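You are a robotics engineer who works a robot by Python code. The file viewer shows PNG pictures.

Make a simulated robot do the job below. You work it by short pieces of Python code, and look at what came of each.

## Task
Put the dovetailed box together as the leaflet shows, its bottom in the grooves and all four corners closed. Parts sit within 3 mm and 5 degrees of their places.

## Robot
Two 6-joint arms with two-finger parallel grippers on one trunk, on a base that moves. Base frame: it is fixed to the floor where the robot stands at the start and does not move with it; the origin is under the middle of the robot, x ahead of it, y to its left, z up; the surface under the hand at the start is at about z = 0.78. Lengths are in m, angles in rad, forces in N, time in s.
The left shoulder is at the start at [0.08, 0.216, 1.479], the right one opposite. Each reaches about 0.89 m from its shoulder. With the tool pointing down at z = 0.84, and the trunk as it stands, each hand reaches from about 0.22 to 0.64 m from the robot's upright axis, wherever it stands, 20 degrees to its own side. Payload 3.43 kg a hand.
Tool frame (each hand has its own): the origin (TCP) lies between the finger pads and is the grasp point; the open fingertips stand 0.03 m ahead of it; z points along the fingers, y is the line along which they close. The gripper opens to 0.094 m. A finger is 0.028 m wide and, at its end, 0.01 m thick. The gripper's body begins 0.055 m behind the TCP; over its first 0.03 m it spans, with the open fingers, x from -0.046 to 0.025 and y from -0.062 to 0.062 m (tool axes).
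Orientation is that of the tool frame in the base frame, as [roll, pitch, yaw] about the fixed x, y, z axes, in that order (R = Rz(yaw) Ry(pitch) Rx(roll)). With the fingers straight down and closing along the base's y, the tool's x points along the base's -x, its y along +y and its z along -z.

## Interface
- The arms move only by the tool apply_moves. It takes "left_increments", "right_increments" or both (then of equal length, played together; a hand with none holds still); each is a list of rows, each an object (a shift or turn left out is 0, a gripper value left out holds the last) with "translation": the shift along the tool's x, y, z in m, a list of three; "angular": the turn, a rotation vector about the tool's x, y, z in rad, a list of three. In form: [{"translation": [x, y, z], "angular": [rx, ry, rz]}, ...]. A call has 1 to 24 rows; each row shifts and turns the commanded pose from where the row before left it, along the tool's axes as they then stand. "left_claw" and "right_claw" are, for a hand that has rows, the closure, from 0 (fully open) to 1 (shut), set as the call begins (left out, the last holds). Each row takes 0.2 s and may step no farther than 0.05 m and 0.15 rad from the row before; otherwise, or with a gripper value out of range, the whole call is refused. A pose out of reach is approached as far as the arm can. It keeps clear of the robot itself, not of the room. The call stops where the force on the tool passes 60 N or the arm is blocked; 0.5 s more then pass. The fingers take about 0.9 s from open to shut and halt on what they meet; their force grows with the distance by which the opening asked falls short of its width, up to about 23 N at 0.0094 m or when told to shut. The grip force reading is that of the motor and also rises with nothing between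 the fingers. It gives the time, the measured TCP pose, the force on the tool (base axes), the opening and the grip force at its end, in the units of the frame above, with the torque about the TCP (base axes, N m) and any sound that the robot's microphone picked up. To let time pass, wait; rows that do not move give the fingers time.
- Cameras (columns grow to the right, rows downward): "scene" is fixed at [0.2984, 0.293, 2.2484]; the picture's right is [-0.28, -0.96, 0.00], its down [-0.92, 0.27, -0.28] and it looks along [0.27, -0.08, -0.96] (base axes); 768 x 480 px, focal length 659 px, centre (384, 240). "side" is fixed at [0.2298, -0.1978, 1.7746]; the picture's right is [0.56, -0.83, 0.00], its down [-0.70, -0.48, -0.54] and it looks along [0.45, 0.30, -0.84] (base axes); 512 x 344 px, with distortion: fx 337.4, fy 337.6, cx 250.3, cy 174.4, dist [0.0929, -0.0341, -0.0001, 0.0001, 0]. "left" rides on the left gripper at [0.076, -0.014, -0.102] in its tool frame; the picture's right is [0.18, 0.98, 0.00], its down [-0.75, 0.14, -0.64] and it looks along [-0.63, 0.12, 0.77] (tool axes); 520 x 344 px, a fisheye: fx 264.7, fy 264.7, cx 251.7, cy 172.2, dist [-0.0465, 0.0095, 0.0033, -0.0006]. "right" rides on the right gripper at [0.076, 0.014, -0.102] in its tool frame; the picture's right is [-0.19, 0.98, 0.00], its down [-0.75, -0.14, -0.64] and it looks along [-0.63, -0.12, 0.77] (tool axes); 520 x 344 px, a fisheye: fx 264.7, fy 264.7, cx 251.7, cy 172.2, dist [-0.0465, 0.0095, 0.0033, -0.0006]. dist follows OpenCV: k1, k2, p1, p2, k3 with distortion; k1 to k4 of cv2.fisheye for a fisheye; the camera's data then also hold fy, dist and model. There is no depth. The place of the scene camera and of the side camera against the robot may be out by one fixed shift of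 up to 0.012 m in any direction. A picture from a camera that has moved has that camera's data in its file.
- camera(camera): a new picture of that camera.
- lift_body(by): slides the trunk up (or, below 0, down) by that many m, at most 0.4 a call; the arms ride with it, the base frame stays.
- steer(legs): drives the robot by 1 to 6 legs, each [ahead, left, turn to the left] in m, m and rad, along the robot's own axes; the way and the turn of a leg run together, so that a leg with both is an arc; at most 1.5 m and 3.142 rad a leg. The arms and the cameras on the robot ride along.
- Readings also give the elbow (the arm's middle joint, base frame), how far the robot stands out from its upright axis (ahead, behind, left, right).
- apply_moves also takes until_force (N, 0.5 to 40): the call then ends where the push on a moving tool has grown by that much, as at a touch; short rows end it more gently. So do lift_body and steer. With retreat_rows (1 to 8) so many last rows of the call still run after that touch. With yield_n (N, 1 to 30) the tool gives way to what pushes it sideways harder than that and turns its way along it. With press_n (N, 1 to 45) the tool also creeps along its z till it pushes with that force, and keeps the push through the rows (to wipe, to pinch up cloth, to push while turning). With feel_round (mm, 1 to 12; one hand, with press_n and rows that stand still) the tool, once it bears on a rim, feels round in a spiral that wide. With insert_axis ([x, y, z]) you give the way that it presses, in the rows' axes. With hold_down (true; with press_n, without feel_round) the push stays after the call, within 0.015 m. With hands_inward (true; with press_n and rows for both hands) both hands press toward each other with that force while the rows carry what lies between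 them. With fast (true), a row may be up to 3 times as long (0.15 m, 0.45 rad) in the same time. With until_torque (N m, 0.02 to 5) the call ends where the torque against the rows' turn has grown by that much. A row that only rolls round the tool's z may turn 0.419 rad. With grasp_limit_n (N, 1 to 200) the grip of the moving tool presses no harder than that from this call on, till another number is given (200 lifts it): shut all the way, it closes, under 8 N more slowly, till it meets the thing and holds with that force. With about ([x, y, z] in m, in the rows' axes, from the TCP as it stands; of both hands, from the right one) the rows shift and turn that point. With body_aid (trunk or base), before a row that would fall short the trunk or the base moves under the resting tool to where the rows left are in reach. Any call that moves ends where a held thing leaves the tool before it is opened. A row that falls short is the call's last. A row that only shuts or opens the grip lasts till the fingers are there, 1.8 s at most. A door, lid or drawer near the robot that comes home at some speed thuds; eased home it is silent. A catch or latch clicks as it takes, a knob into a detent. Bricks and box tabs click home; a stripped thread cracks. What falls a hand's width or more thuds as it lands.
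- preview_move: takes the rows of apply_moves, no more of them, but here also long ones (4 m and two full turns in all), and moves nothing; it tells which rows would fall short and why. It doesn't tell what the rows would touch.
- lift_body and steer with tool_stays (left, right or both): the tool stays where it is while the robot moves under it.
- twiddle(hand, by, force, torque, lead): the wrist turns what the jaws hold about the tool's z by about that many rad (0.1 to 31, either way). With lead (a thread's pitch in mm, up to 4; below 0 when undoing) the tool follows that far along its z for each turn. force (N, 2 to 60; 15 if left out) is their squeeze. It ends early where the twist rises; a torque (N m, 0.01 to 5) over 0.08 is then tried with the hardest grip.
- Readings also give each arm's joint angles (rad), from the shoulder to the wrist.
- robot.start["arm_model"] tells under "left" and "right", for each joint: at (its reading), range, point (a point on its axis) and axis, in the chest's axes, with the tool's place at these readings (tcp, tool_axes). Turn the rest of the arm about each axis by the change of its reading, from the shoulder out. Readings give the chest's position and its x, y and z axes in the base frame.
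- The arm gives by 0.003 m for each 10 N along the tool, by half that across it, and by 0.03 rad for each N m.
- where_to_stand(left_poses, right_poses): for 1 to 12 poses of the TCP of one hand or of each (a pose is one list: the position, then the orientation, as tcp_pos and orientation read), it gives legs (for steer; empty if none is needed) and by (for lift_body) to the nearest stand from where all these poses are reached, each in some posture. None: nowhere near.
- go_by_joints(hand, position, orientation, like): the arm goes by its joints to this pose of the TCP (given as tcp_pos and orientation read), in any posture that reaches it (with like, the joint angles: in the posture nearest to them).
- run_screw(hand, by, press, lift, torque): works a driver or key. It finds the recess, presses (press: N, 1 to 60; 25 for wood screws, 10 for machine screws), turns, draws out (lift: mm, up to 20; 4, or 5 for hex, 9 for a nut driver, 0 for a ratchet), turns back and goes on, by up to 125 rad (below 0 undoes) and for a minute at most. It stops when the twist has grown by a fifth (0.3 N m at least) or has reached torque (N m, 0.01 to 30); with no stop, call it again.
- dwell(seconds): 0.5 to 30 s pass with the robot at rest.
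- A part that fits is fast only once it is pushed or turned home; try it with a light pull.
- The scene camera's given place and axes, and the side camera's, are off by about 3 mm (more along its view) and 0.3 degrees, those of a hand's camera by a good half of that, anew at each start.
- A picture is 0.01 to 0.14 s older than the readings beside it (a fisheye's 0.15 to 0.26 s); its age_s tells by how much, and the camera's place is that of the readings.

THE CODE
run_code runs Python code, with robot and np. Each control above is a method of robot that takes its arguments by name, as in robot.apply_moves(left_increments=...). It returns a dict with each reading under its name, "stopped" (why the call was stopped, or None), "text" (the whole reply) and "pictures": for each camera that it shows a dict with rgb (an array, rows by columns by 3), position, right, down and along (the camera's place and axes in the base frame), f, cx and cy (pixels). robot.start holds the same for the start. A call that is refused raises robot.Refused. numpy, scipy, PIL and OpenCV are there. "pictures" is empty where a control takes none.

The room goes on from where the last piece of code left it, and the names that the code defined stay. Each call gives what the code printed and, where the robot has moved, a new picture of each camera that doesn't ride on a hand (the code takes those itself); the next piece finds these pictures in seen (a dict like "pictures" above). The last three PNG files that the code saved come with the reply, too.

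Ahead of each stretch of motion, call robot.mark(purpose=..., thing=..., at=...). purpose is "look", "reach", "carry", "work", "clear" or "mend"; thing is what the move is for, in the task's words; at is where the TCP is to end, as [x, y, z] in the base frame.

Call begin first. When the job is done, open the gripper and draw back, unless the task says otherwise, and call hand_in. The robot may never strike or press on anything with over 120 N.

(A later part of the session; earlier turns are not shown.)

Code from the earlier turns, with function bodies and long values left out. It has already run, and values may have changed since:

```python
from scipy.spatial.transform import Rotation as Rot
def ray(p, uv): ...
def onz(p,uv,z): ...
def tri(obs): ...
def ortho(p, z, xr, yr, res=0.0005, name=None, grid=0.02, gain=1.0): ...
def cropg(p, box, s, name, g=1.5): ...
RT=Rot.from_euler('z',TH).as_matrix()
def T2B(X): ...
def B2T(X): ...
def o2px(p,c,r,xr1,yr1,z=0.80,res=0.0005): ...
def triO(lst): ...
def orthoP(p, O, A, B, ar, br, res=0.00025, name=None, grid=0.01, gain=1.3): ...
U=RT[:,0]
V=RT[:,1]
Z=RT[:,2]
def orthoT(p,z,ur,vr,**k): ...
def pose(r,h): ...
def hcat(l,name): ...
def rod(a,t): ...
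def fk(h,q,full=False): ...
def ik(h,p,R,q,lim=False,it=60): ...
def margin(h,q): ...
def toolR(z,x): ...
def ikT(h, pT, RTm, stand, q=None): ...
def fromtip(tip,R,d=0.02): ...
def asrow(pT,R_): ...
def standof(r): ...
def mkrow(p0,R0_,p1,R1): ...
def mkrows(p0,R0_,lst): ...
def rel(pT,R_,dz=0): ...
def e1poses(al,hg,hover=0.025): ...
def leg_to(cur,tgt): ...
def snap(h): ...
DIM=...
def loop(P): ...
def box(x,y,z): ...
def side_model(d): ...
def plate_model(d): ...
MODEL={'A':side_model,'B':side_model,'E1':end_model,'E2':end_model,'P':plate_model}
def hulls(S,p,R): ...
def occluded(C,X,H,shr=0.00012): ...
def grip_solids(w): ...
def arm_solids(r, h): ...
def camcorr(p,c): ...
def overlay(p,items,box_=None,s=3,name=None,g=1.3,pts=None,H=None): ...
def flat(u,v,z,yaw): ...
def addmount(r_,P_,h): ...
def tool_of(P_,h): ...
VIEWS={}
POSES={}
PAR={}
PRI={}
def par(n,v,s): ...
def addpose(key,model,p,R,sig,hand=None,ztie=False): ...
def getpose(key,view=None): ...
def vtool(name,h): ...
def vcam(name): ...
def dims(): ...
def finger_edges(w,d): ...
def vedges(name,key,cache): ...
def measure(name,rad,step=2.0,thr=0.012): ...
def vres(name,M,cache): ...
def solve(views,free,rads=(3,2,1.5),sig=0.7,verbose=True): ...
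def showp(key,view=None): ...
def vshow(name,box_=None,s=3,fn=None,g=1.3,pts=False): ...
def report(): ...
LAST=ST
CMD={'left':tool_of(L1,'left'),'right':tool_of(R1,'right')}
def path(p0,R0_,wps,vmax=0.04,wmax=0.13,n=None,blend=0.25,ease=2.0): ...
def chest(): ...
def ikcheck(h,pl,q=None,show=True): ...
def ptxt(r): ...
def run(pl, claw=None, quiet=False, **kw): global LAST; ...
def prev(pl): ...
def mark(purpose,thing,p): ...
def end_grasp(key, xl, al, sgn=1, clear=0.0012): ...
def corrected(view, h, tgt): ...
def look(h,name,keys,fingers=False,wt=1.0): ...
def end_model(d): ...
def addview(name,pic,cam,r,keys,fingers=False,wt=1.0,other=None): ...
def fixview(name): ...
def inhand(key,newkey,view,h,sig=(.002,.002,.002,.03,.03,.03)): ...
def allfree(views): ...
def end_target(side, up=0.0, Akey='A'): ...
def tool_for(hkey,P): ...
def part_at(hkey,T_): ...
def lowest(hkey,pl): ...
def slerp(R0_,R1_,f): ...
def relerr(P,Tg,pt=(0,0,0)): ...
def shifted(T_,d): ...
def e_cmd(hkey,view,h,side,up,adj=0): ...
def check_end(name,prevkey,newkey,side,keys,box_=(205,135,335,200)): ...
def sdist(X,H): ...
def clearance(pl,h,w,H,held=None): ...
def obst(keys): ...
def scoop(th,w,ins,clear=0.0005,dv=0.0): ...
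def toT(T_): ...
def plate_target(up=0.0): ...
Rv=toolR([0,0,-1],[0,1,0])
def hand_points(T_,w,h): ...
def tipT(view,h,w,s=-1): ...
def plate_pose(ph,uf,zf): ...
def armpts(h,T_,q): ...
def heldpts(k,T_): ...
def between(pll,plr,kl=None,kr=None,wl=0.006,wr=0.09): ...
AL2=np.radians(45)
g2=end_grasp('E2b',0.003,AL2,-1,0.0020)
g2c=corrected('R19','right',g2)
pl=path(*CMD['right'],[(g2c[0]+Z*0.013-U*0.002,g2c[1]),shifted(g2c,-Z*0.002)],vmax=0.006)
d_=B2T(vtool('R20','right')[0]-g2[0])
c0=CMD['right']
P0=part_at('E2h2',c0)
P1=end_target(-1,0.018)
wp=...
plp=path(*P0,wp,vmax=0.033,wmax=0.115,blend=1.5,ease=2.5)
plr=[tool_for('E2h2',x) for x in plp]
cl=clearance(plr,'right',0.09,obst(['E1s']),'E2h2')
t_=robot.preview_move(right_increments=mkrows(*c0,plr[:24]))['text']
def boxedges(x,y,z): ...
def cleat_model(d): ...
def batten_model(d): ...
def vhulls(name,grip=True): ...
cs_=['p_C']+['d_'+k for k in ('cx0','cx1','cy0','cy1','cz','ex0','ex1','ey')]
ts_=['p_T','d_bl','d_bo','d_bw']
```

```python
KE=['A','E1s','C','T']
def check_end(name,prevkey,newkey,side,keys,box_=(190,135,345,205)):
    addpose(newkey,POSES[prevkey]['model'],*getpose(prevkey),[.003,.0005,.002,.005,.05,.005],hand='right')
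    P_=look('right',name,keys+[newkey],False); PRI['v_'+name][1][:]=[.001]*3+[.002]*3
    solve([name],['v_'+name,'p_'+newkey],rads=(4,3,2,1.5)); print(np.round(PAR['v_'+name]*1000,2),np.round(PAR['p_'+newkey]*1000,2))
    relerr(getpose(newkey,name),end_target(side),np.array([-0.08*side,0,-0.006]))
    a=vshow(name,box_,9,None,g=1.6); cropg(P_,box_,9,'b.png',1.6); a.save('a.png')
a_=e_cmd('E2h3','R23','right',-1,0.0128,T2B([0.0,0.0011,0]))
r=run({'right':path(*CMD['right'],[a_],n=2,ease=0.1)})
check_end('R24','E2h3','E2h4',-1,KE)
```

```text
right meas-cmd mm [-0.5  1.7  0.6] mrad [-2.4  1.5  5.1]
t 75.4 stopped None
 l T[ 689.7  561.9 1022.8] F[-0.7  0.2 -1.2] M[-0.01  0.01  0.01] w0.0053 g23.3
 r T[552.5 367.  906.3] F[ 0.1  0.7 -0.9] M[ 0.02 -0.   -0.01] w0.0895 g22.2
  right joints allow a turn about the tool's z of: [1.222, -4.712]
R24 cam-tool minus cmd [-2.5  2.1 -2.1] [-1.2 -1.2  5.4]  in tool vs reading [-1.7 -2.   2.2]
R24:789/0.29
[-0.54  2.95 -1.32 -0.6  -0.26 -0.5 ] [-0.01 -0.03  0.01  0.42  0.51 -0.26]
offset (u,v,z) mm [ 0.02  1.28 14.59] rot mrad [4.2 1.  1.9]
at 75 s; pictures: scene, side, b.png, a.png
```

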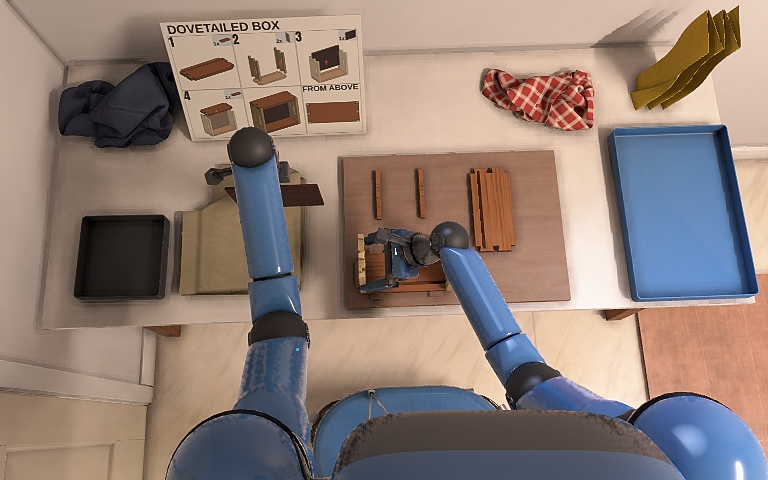

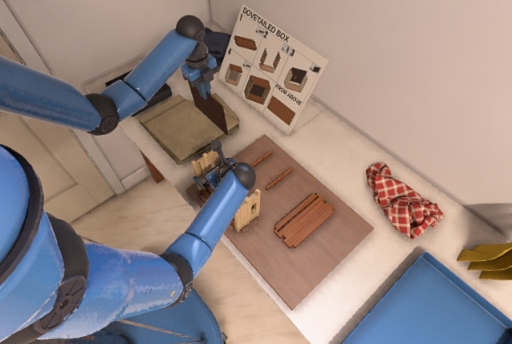

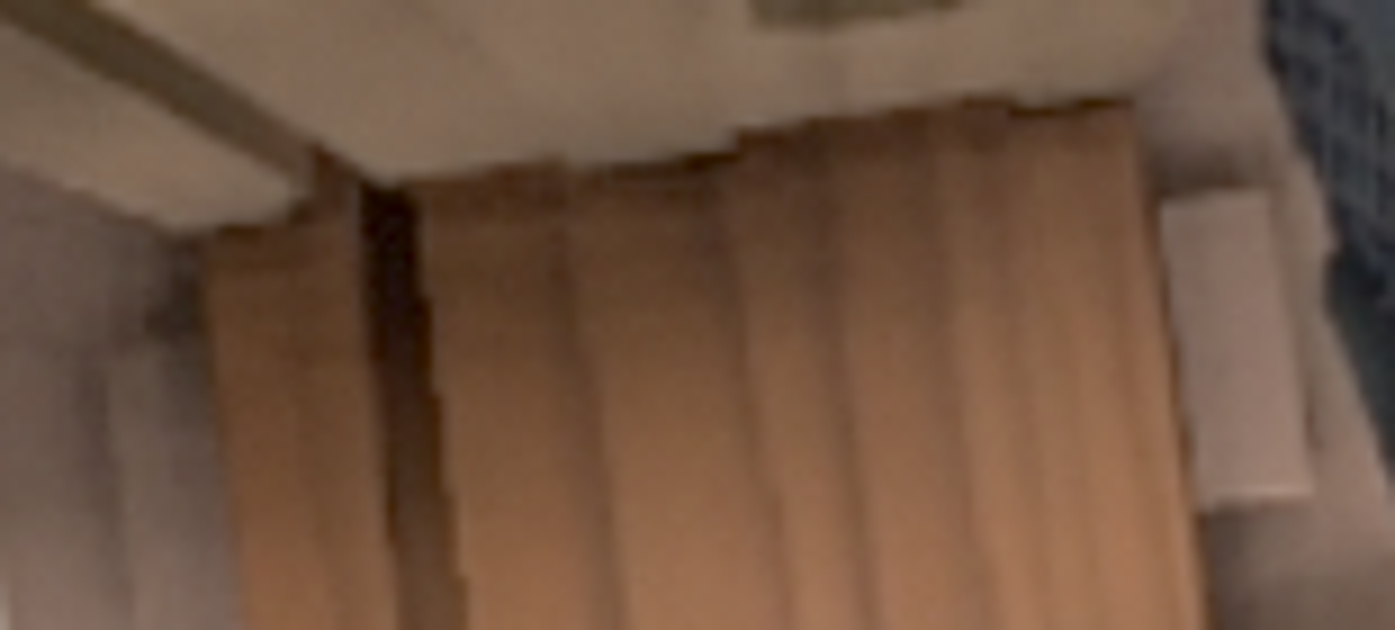

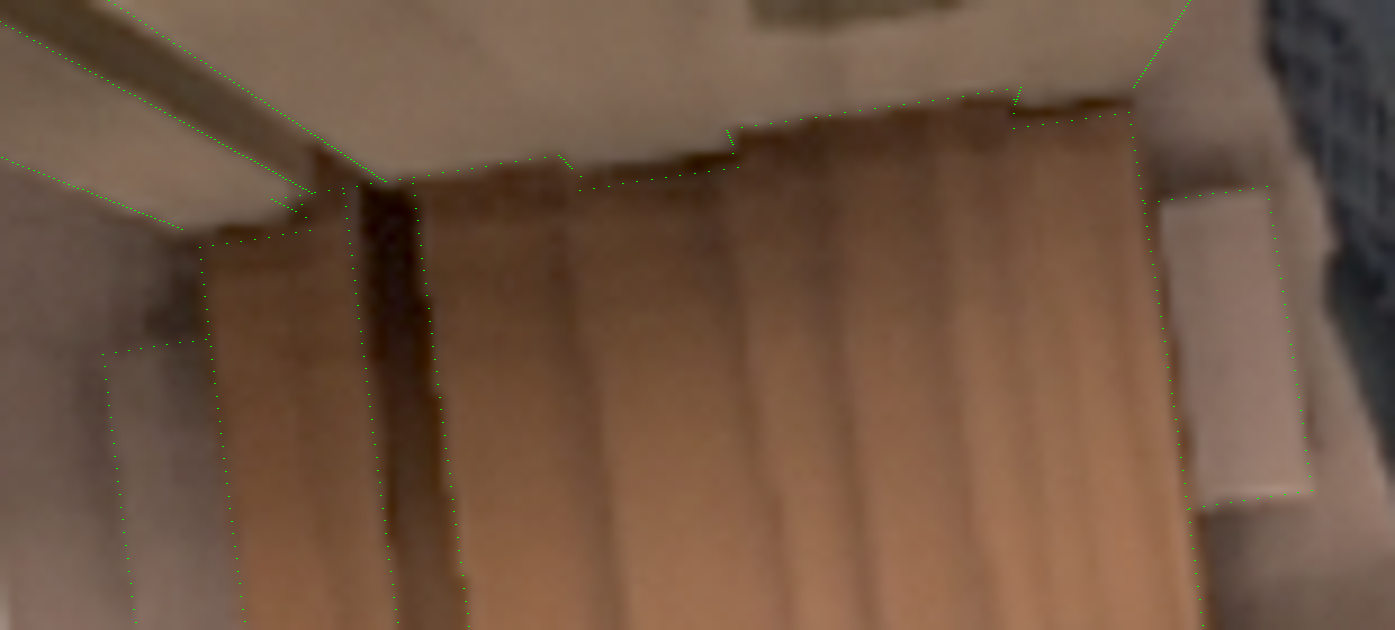

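```python
mark('work','second end of the box',tool_for('E2h2',end_target(-1))[0])
c_=shifted(CMD['right'],U*0.0004)
pl=[shifted(c_,-Z*d) for d in np.linspace(0.002,0.0185,10)]+[shifted(c_,-Z*0.0185)]*2
r=run({'right':pl},until_force=16)
check_end('R25','E2h4','E2h5',-1,KE)
```

```text
right meas-cmd mm [0.8 0.7 4.6] mrad [6.6 2.2 5.9]
t 78.0 stopped None
 l T[ 688.3  561.  1021.8] F[ 0.4  0.1 -1.1] M[ 0.   -0.01  0.04] w0.0053 g23.0
 r T[554.2 366.  891.8] F[-1.8 -1.5  9.6] M[0.1  0.14 0.05] w0.0895 g23.1
  left_mean force: [0.28, -0.08, -1.0]
  right_mean force: [-1.67, -0.17, 8.64]
  right joints allow a turn about the tool's z of: [1.222, -4.712]
R25 cam-tool minus cmd [-1.5  1.5  3.8] [8.8 0.9 7.3]  in tool vs reading [-0.  -2.3  1.2]
R25:765/0.30
[-1.46  1.52 -0.68  0.95 -0.37 -1.33] [ 0.2  -0.06  0.07  2.17 -3.27 -0.15]
offset (u,v,z) mm [-0.2   0.83 -0.04] rot mrad [10.3  3.1  2.9]
at 78 s; pictures: scene, side, b.png, a.png
```

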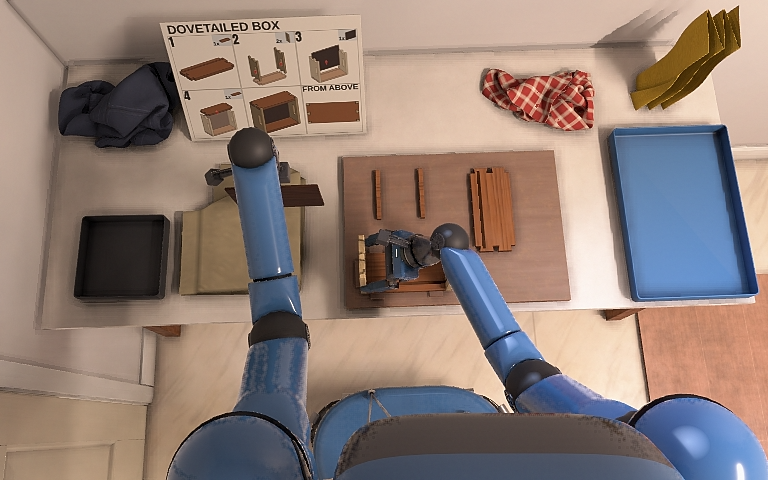

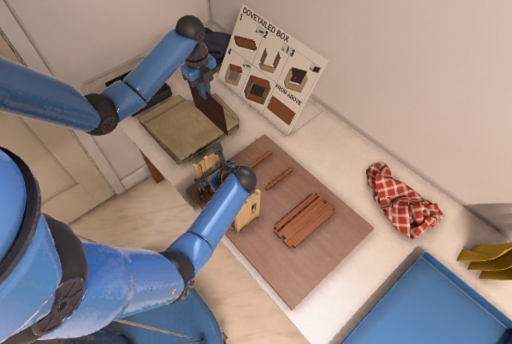

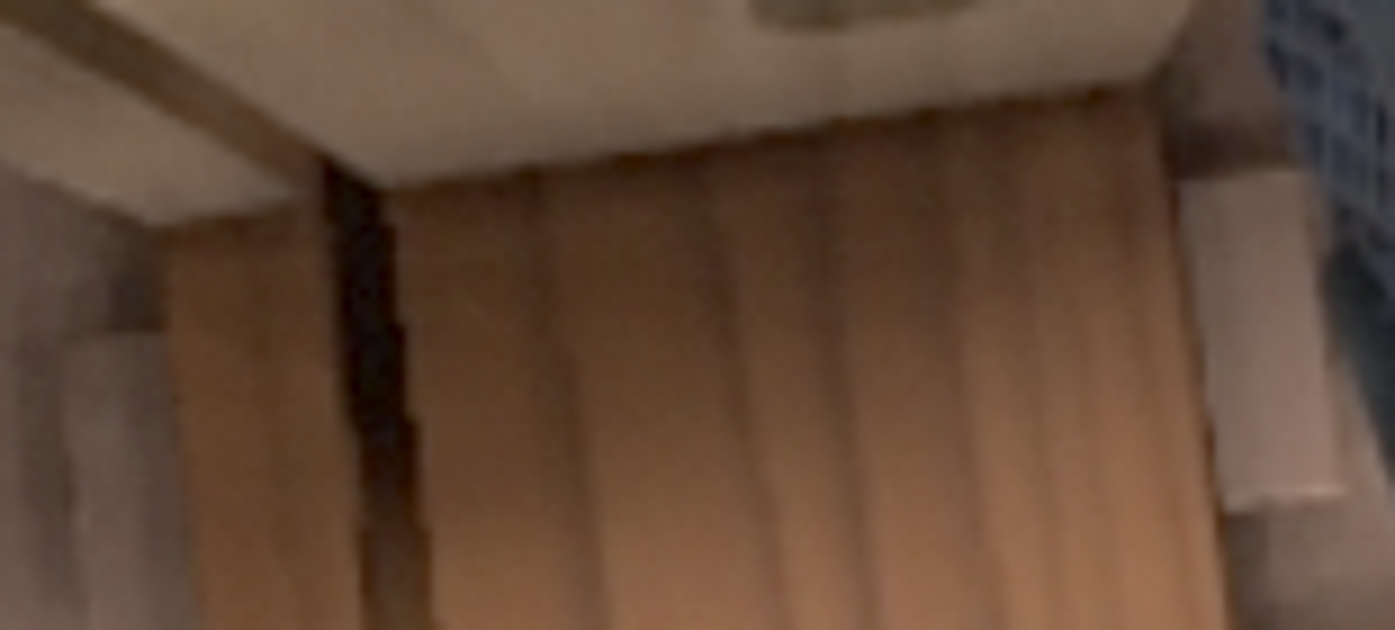

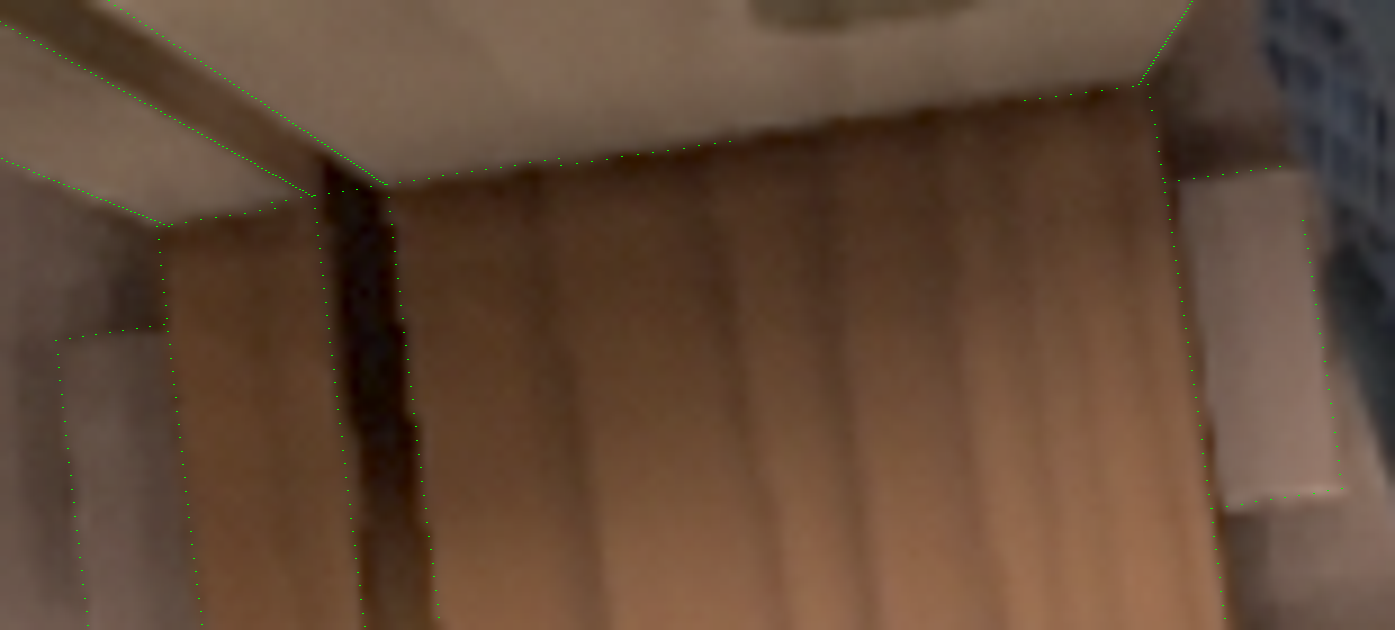

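```python
c23=vcam('R23')
for px in ((133,275),(127,450),(205,200),(440,110)): print(px,np.round(B2T(onz(c23,np.array(px)/2.6,0.0)),3))
ims=[orthoT(vcam(vn),0.0,(-0.9,0.7),(-0.6,1.3),res=0.004,grid=0.2,gain=1.0) for vn in ('R23','R14','L9')]; hcat(ims,'a.png')
cs=B2T(LAST['chest position']); print(cs)
for su in (-0.04,-0.06,-0.08,-0.10,-0.12):
    out=''
    for z in (1.12,1.103,0.96,0.95):
        q,e=ikT('left',[0.527,0.297,z],Rv,(su,cs[1],0,cs[2]),q=np.array([-0.4,0.5,1.0,0.0,-1.6,-1.1])); out+=' | %.3f m%.2f el%.2f%s'%(z,margin('left',q).min(),q[2],'!' if e>1e-3 else '')
    print(su,out)
```

```text
(133, 275) [-0.742  1.033  0.   ]
(127, 450) [-0.746  0.609  0.   ]
(205, 200) [-0.486  1.142  0.   ]
(440, 110) [0.13  1.135 0.   ]
[0.09137966 0.28221624 1.4789    ]
-0.04  | 1.120 m-0.08 el1.50 | 1.103 m-0.04 el1.47 | 0.960 m0.37 el1.14 | 0.950 m0.40 el1.10
-0.06  | 1.120 m-0.04 el1.41 | 1.103 m-0.00 el1.38 | 0.960 m0.41 el1.02 | 0.950 m0.45 el0.98
-0.08  | 1.120 m0.00 el1.31 | 1.103 m0.04 el1.28 | 0.960 m0.47 el0.89 | 0.950 m0.51 el0.85
-0.1  | 1.120 m0.05 el1.20 | 1.103 m0.09 el1.17 | 0.960 m0.54 el0.72 | 0.950 m0.59 el0.66
-0.12  | 1.120 m0.11 el1.08 | 1.103 m0.15 el1.05 | 0.960 m0.43 el0.46 | 0.950 m0.25 el0.29
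at 78 s; pictures: a.png
```

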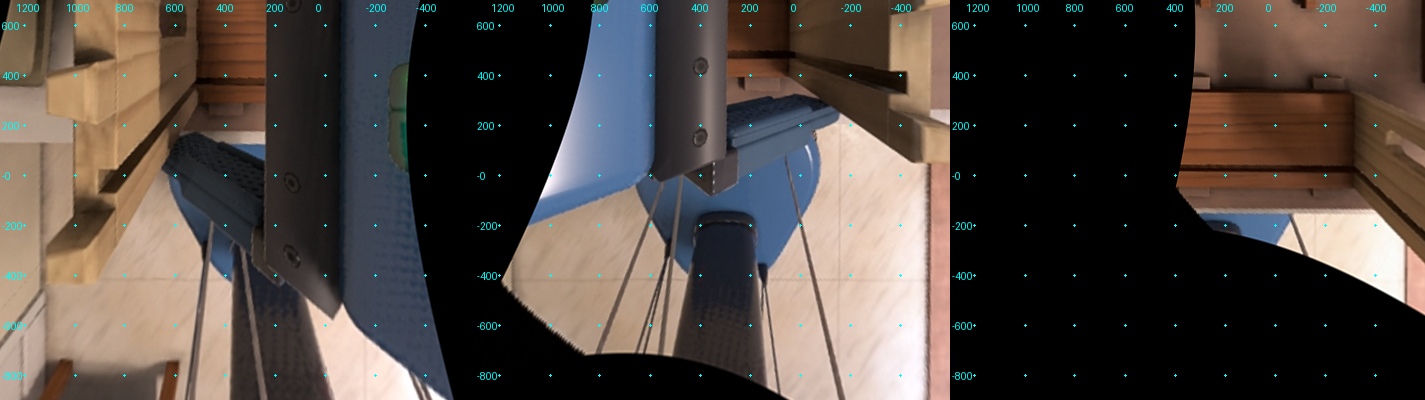

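```python
c_=shifted(CMD['right'],Z*0.0028)
r=run({'right':[c_,c_]},quiet=True)
Rrest=RT@toolR([0,0,-1],[-1,0,0]); rest=(T2B([0.69,0.08,1.02]),Rrest)
mark('clear','second end of the box',rest[0])
r=run({'right':[CMD['right']]},claw={'right':0.0})
addpose('E2s','E2',*shifted(end_target(-1),V*0.0008),[.001,.001,.0015,.01,.02,.01])
R26=look('right','R26',['A','E2s','C','T'],True); PRI['v_R26'][1][:]=[.001]*3+[.002]*3
solve(['R26'],['v_R26','p_E2s'],rads=(4,3,2,1.5)); relerr(getpose('E2s'),end_target(-1),np.array([0.08,0,-0.006]))
c0=CMD['right']; s1=shifted(c0,-V*0.004+Z*0.003); s2=shifted(c0,-V*0.014+Z*0.011)
wp=[(c0[0]-V*0.04+Z*0.05,slerp(c0[1],Rrest,0.05)),(T2B([0.60,0.29,1.03]),slerp(c0[1],Rrest,0.35)),(T2B([0.67,0.17,1.04]),slerp(c0[1],Rrest,0.75)),rest]
pl=[s1,s2]+path(*s2,wp,vmax=0.035,wmax=0.13,blend=1.0,ease=2)
ikcheck('right',pl); cl=clearance(pl,'right',0.094,obst(['E1s','E2s'])); print(cl)
t_=robot.preview_move(right_increments=mkrows(*c0,pl[:24]))['text']; print(t_,len(pl))
if cl[3:].min()>17 and 'every row' in t_ and len(pl)<=24:
    r=run({'right':pl})
```

```text
right meas-cmd mm [ 0.7  0.1 -0.2] mrad [4.7 3.6 4.3]
t 79.7 stopped None
 l T[ 689.2  561.5 1021.5] F[-0.5  0.5 -0.6] M[0.03 0.04 0.  ] w0.0053 g22.7
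 r T[554.1 365.4 889.8] F[-0.4  0.3  0.5] M[-0.    0.02 -0.02] w0.0941 g0.0
  left_mean force: [0.02, -0.07, -0.95]
  right_mean force: [0.03, 0.14, 0.2]
  right joints allow a turn about the tool's z of: [1.222, -4.712]
R26 cam-tool minus cmd [-0.3  1.3  0.6] [5.3 1.9 4. ]  in tool vs reading [ 1.4 -1.   0.3]
R26:813/0.27
offset (u,v,z) mm [-0.08  0.76 -0.19] rot mrad [ 1.3  4.9 -1.2]
right n 18 margin 0.05 at(row,joint)(12, 5) err 0.0000 maxdq 0.16 q [-0.03  0.49  1.35  0.   -1.84  0.03]
[ 1  3  7 18 25 31 45 51 41 34 37 47 54 71 75 77 78 79]
every row is in reach 18
right meas-cmd mm [-0.4 -1.1 -0.5] mrad [-3.6 -3.   7. ]
t 83.8 stopped None
 l T[ 689.1  561.6 1021.6] F[ 0.1  0.3 -1. ] M[ 0.04 -0.02 -0.01] w0.0053 g22.3
 r T[ 689.6   78.9 1019.5] F[-0.   0.1  0.2] M[-0.03 -0.01 -0.01] w0.0941 g0.1
  right joints allow a turn about the tool's z of: [2.967, -2.967]
at 84 s; pictures: scene, side
```

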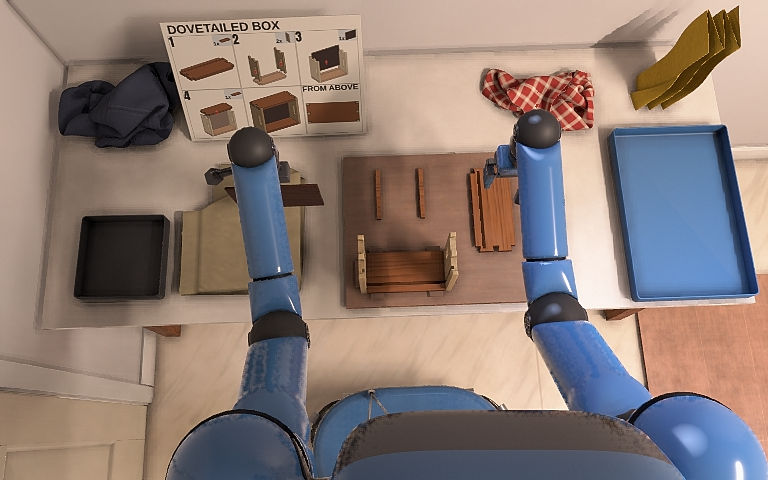

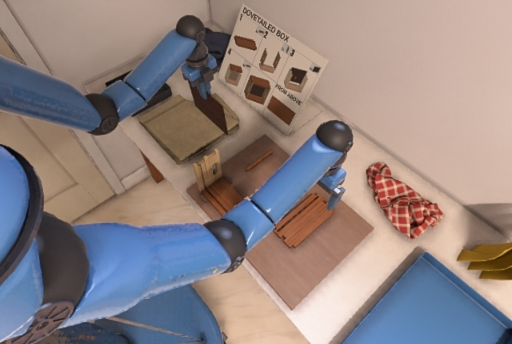

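```python
mark('carry','bottom of the box',T2B([0.527,0.297,0.96]))
r=robot.steer(legs=[[-0.19,0.0,0.0]]); LAST=r; ptxt(r); print(B2T(r['chest position']))
for h in ('left','right'): CMD[h]=pose(r,h)
addpose('Ph4','P',*getpose('Ph3'),[.001,.001,.0003,.02,.004,.005],hand='left')
BOX=['A','E1s','E2s','C','T']
R27=look('right','R27',BOX+['B'],True); L10=look('left','L10',BOX+['B','Ph4'],False)
for vn,h in (('R27','right'),('L10','left')):
    PRI['v_'+vn][1][:]=[.001]*3+[.002]*3
solve(['R27'],['v_R27'],rads=(4,3,2,1.5)); solve(['L10'],['v_L10','p_Ph4'],rads=(4,3,2,1.5)); print(PAR['v_R27']*1000,PAR['v_L10']*1000,PAR['p_Ph4']*1000)
vshow('R27',None,2.6,'a.png'); vshow('L10',None,2.6,'b.png'); None
```

```text
t 85.5 stopped None
 l T[ 505.4  562.7 1019. ] F[ 1.  -0.2 -1.4] M[-0.02  0.04  0.01] w0.0053 g22.9
 r T[ 505.3   80.3 1017.1] F[-0.4  0.1  0. ] M[-0.01  0.01  0.  ] w0.0941 g0.0
[-0.09083511  0.28337714  1.4775    ]
R27 cam-tool minus cmd [-1.6  0.3  0. ] [ 1.9 -0.5  2.5]  in tool vs reading [ 1.6  0.3 -0. ]
L10 cam-tool minus cmd [-0.4  1.5  0.6] [0.4 0.  3.4]  in tool vs reading [ 1.5 -0.4 -0.6]
R27:637/0.19
L10:186/0.15
[ 2.01511763  1.46236296 -1.55647035 -1.01615782 -0.21194152 -2.79270101] [-0.94759506  0.05540702 -0.88520393 -0.83492871 -1.60616103  0.79305547] [ 4.38753880e-04  3.48256887e-01 -2.15914094e-01 -5.00950115e+00
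 -2.71008336e-01 -2.88258841e-01]
at 86 s; pictures: scene, side, a.png, b.png
```

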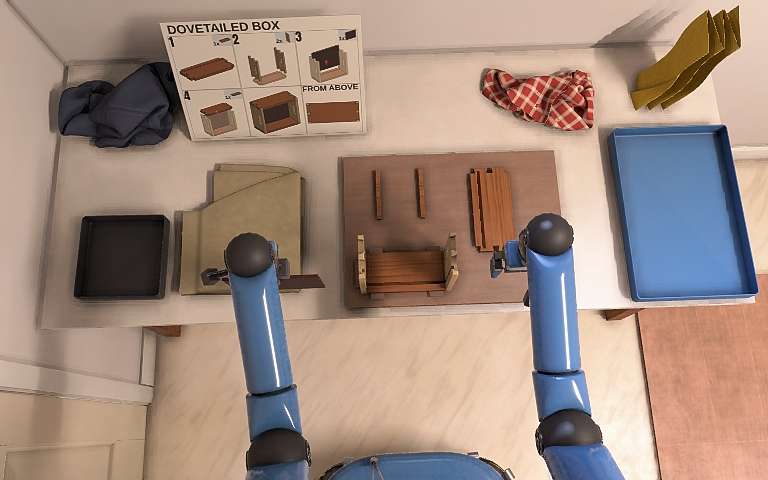

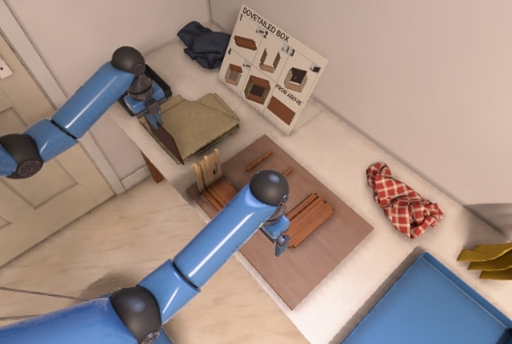

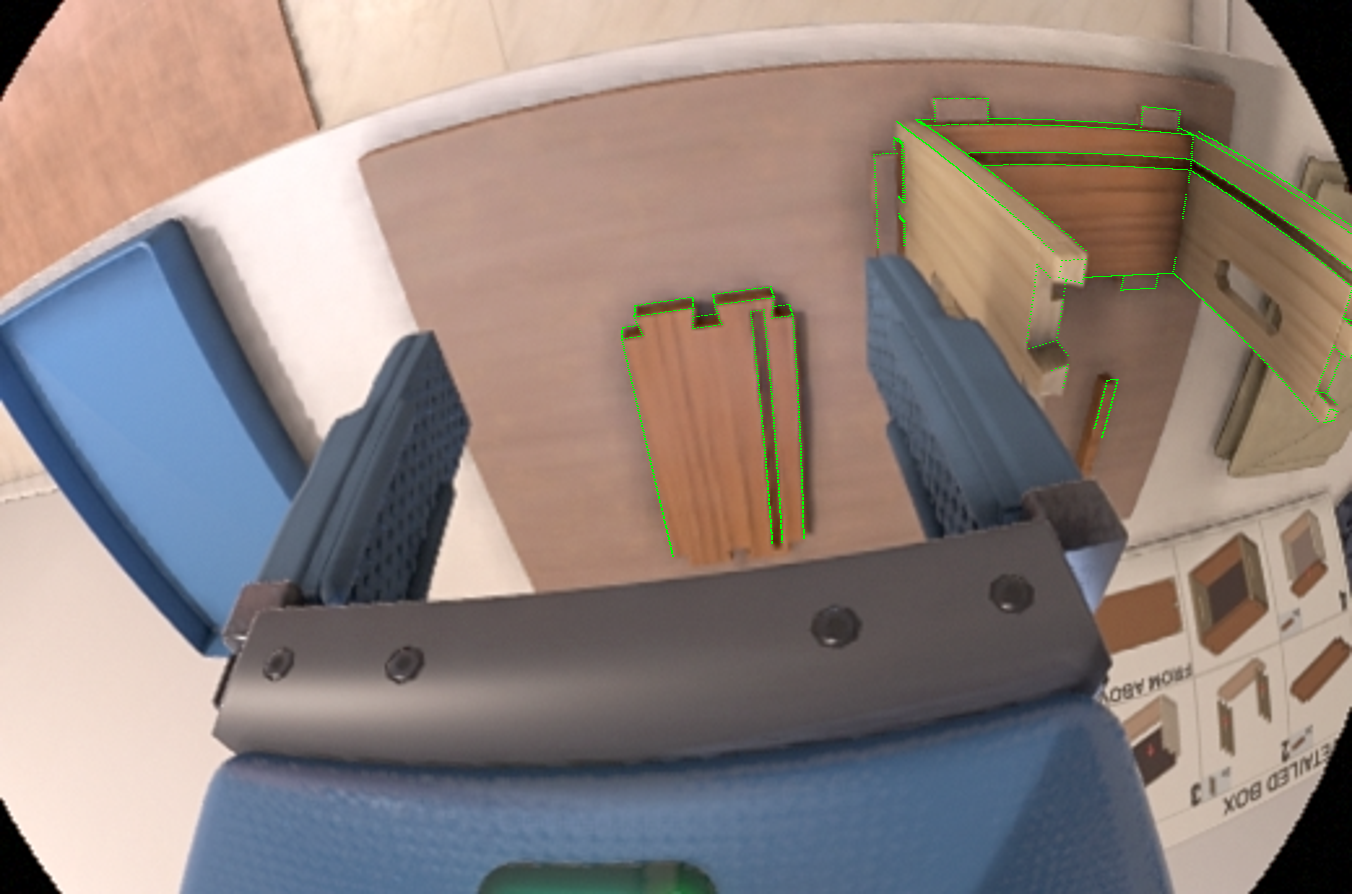

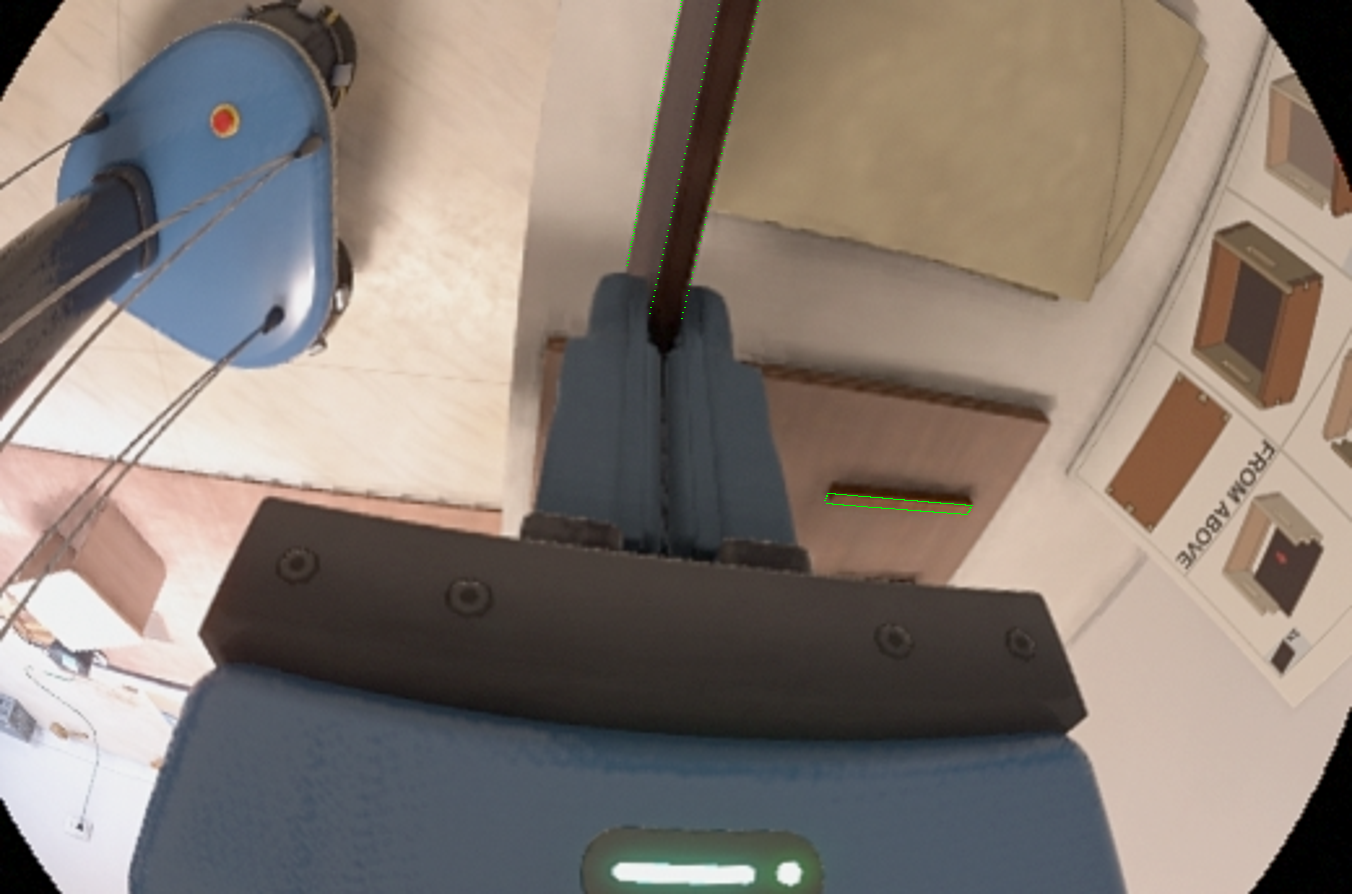

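```python
for vn,h in (('R27','right'),('L10','left')): CMD[h]=vtool(vn,h); VIEWS[vn]['cmd']=dict(CMD)
hv=tool_for('Ph4',plate_target(0.157)); print(B2T(hv[0]))
lean=lambda R_,a: Rot.from_rotvec(-V*a).as_matrix()@R_
c0=CMD['left']
wp=[(T2B([0.52,0.545,1.135]),lean(hv[1],0.14)),(T2B([0.525,0.36,1.135]),lean(hv[1],0.07)),hv]
pl=path(*c0,wp,vmax=0.03,wmax=0.1,blend=0.6,ease=2)
ikcheck('left',pl); cl=clearance(pl,'left',0.006,obst(['E1s','E2s']),'Ph4'); print(cl); print(between(pl,[CMD['right']],'Ph4',None,wr=0.094))
t_=robot.preview_move(left_increments=mkrows(*c0,pl[:24]))['text']; print(t_,len(pl))
if cl[:-3].min()>12 and 'every row' in t_:
    r=run({'left':pl},claw={'left':1.0})
```

```text
[0.52699491 0.29521728 1.11703415]
left n 15 margin -0.05 at(row,joint)(8, 5) err 0.0000 maxdq 0.08 q [-0.36  0.73  1.24 -0.01 -1.98 -1.22]
[73 70 66 60 48 32 23 23 23 23 21 18 15  8  7]
[321 321 318 312 300 281 256 228 199 171 143 115  87  67  60]
left hand would fall short: row 6, 7, 9 (row 6: joint 5 at its end (1 is at the shoulder); short by 0.012 m and 0.0 rad; another posture of the arm reaches the last pose; with body_aid the robot looks for a place from which the rows are in reach) 15
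at 86 s; pictures: scene, side
```

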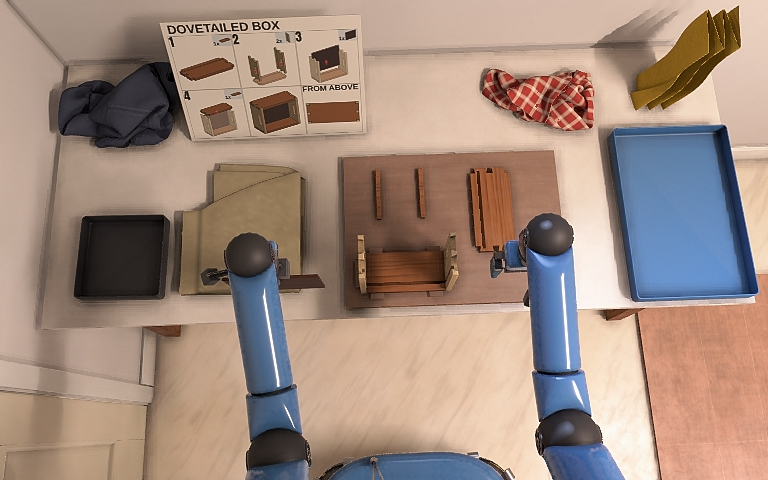

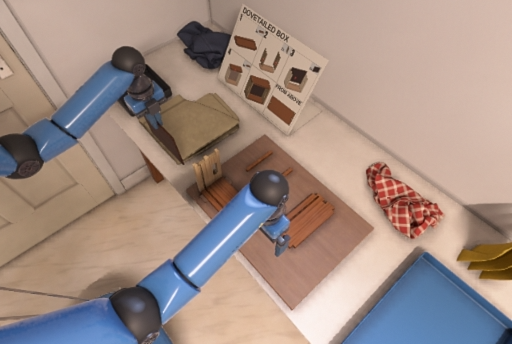

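```python
wp=[(T2B([0.565,0.545,1.133]),lean(hv[1],0.10)),(T2B([0.55,0.36,1.133]),lean(hv[1],0.06)),hv]
pl=path(*c0,wp,vmax=0.03,wmax=0.1,blend=0.6,ease=2)
ikcheck('left',pl); cl=clearance(pl,'left',0.006,obst(['E1s','E2s']),'Ph4'); print(cl)
t_=robot.preview_move(left_increments=mkrows(*c0,pl[:24]))['text']; print(t_,len(pl))
def check_plate(i,prev,new,up):
    addpose(new,'P',*getpose(prev),[.0015,.001,.0003,.01,.004,.004],hand='left')
    ln,rn='L%d'%i,'Rp%d'%i
    look('left',ln,BOX+[new],False); look('right',rn,BOX+['B',new],True)
    for vn in (ln,rn): PRI['v_'+vn][1][:]=[.001]*3+[.002]*3
    solve([ln],['v_'+ln,'p_'+new],rads=(4,3,2,1.5))
    VIEWS[rn]['tools']['left']=vtool(ln,'left')
    VIEWS[rn]['keys'].remove(new); solve([rn],['v_'+rn],rads=(4,3,2,1.5)); VIEWS[rn]['keys'].append(new)
    print(np.round(PAR['v_'+ln]*1000,2),np.round(PAR['p_'+new]*1000,2),np.round(PAR['v_'+rn]*1000,2))
    for sx in (1,-1): relerr(getpose(new,ln),plate_target(up),np.array([sx*0.092,0.072,-0.003]))
    return ln,rn
if cl[:-3].min()>12 and 'every row' in t_:
    r=run({'left':pl},claw={'left':1.0})
    ln,rn=check_plate(11,'Ph4','Ph5',0)
    vshow(ln,(150,0,400,215),5,'a.png',1.5); vshow(rn,(380,20,520,170),8,'b.png',1.5); cropg(VIEWS[rn]['pic'],(380,20,520,170),8,'c.png',1.5)
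```

```text
left n 15 margin 0.02 at(row,joint)(9, 5) err 0.0000 maxdq 0.05 q [-0.36  0.73  1.24 -0.01 -1.98 -1.22]
[73 70 66 62 52 34 23 21 21 21 19 16 11 10  7]
every row is in reach 15
left meas-cmd mm [-3.7  2.2  1.9] mrad [-5.2 -6.6 -0.2]
t 89.0 stopped None
 l T[ 523.3  297.4 1118.9] F[-1.1 -0.3 -1.3] M[-0.   -0.02  0.01] w0.0053 g23.3
 r T[ 501.6   80.6 1019.4] F[-0.1 -0.2  0. ] M[ 0.01 -0.02 -0.02] w0.0941 g0.0
  left joints allow a turn about the tool's z of: [1.745, -4.189]
L11 cam-tool minus cmd [-2.2  2.   1.9] [-3.6 -7.  -0. ]  in tool vs reading [-0.2  1.5  0. ]
Rp11 cam-tool minus cmd [-1.7 -0.5  0.6] [-1.7 -3.8 -0.4]  in tool vs reading [0.9 0.9 0.2]
L11:473/0.17
Rp11:601/0.18
[ 0.   -0.48 -0.03  0.19  0.37  0.66] [ 0.    0.16 -0.06 -1.3  -0.26 -0.13] [-0.75  0.23  0.67 -1.65  1.2  -0.63]
offset (u,v,z) mm [ -2.6    1.49 159.11] rot mrad [-4.1 -5.3 -0.5]
offset (u,v,z) mm [ -2.51   1.48 158.36] rot mrad [-4.1 -5.3 -0.5]
at 89 s; pictures: scene, side, a.png, b.png, c.png
```

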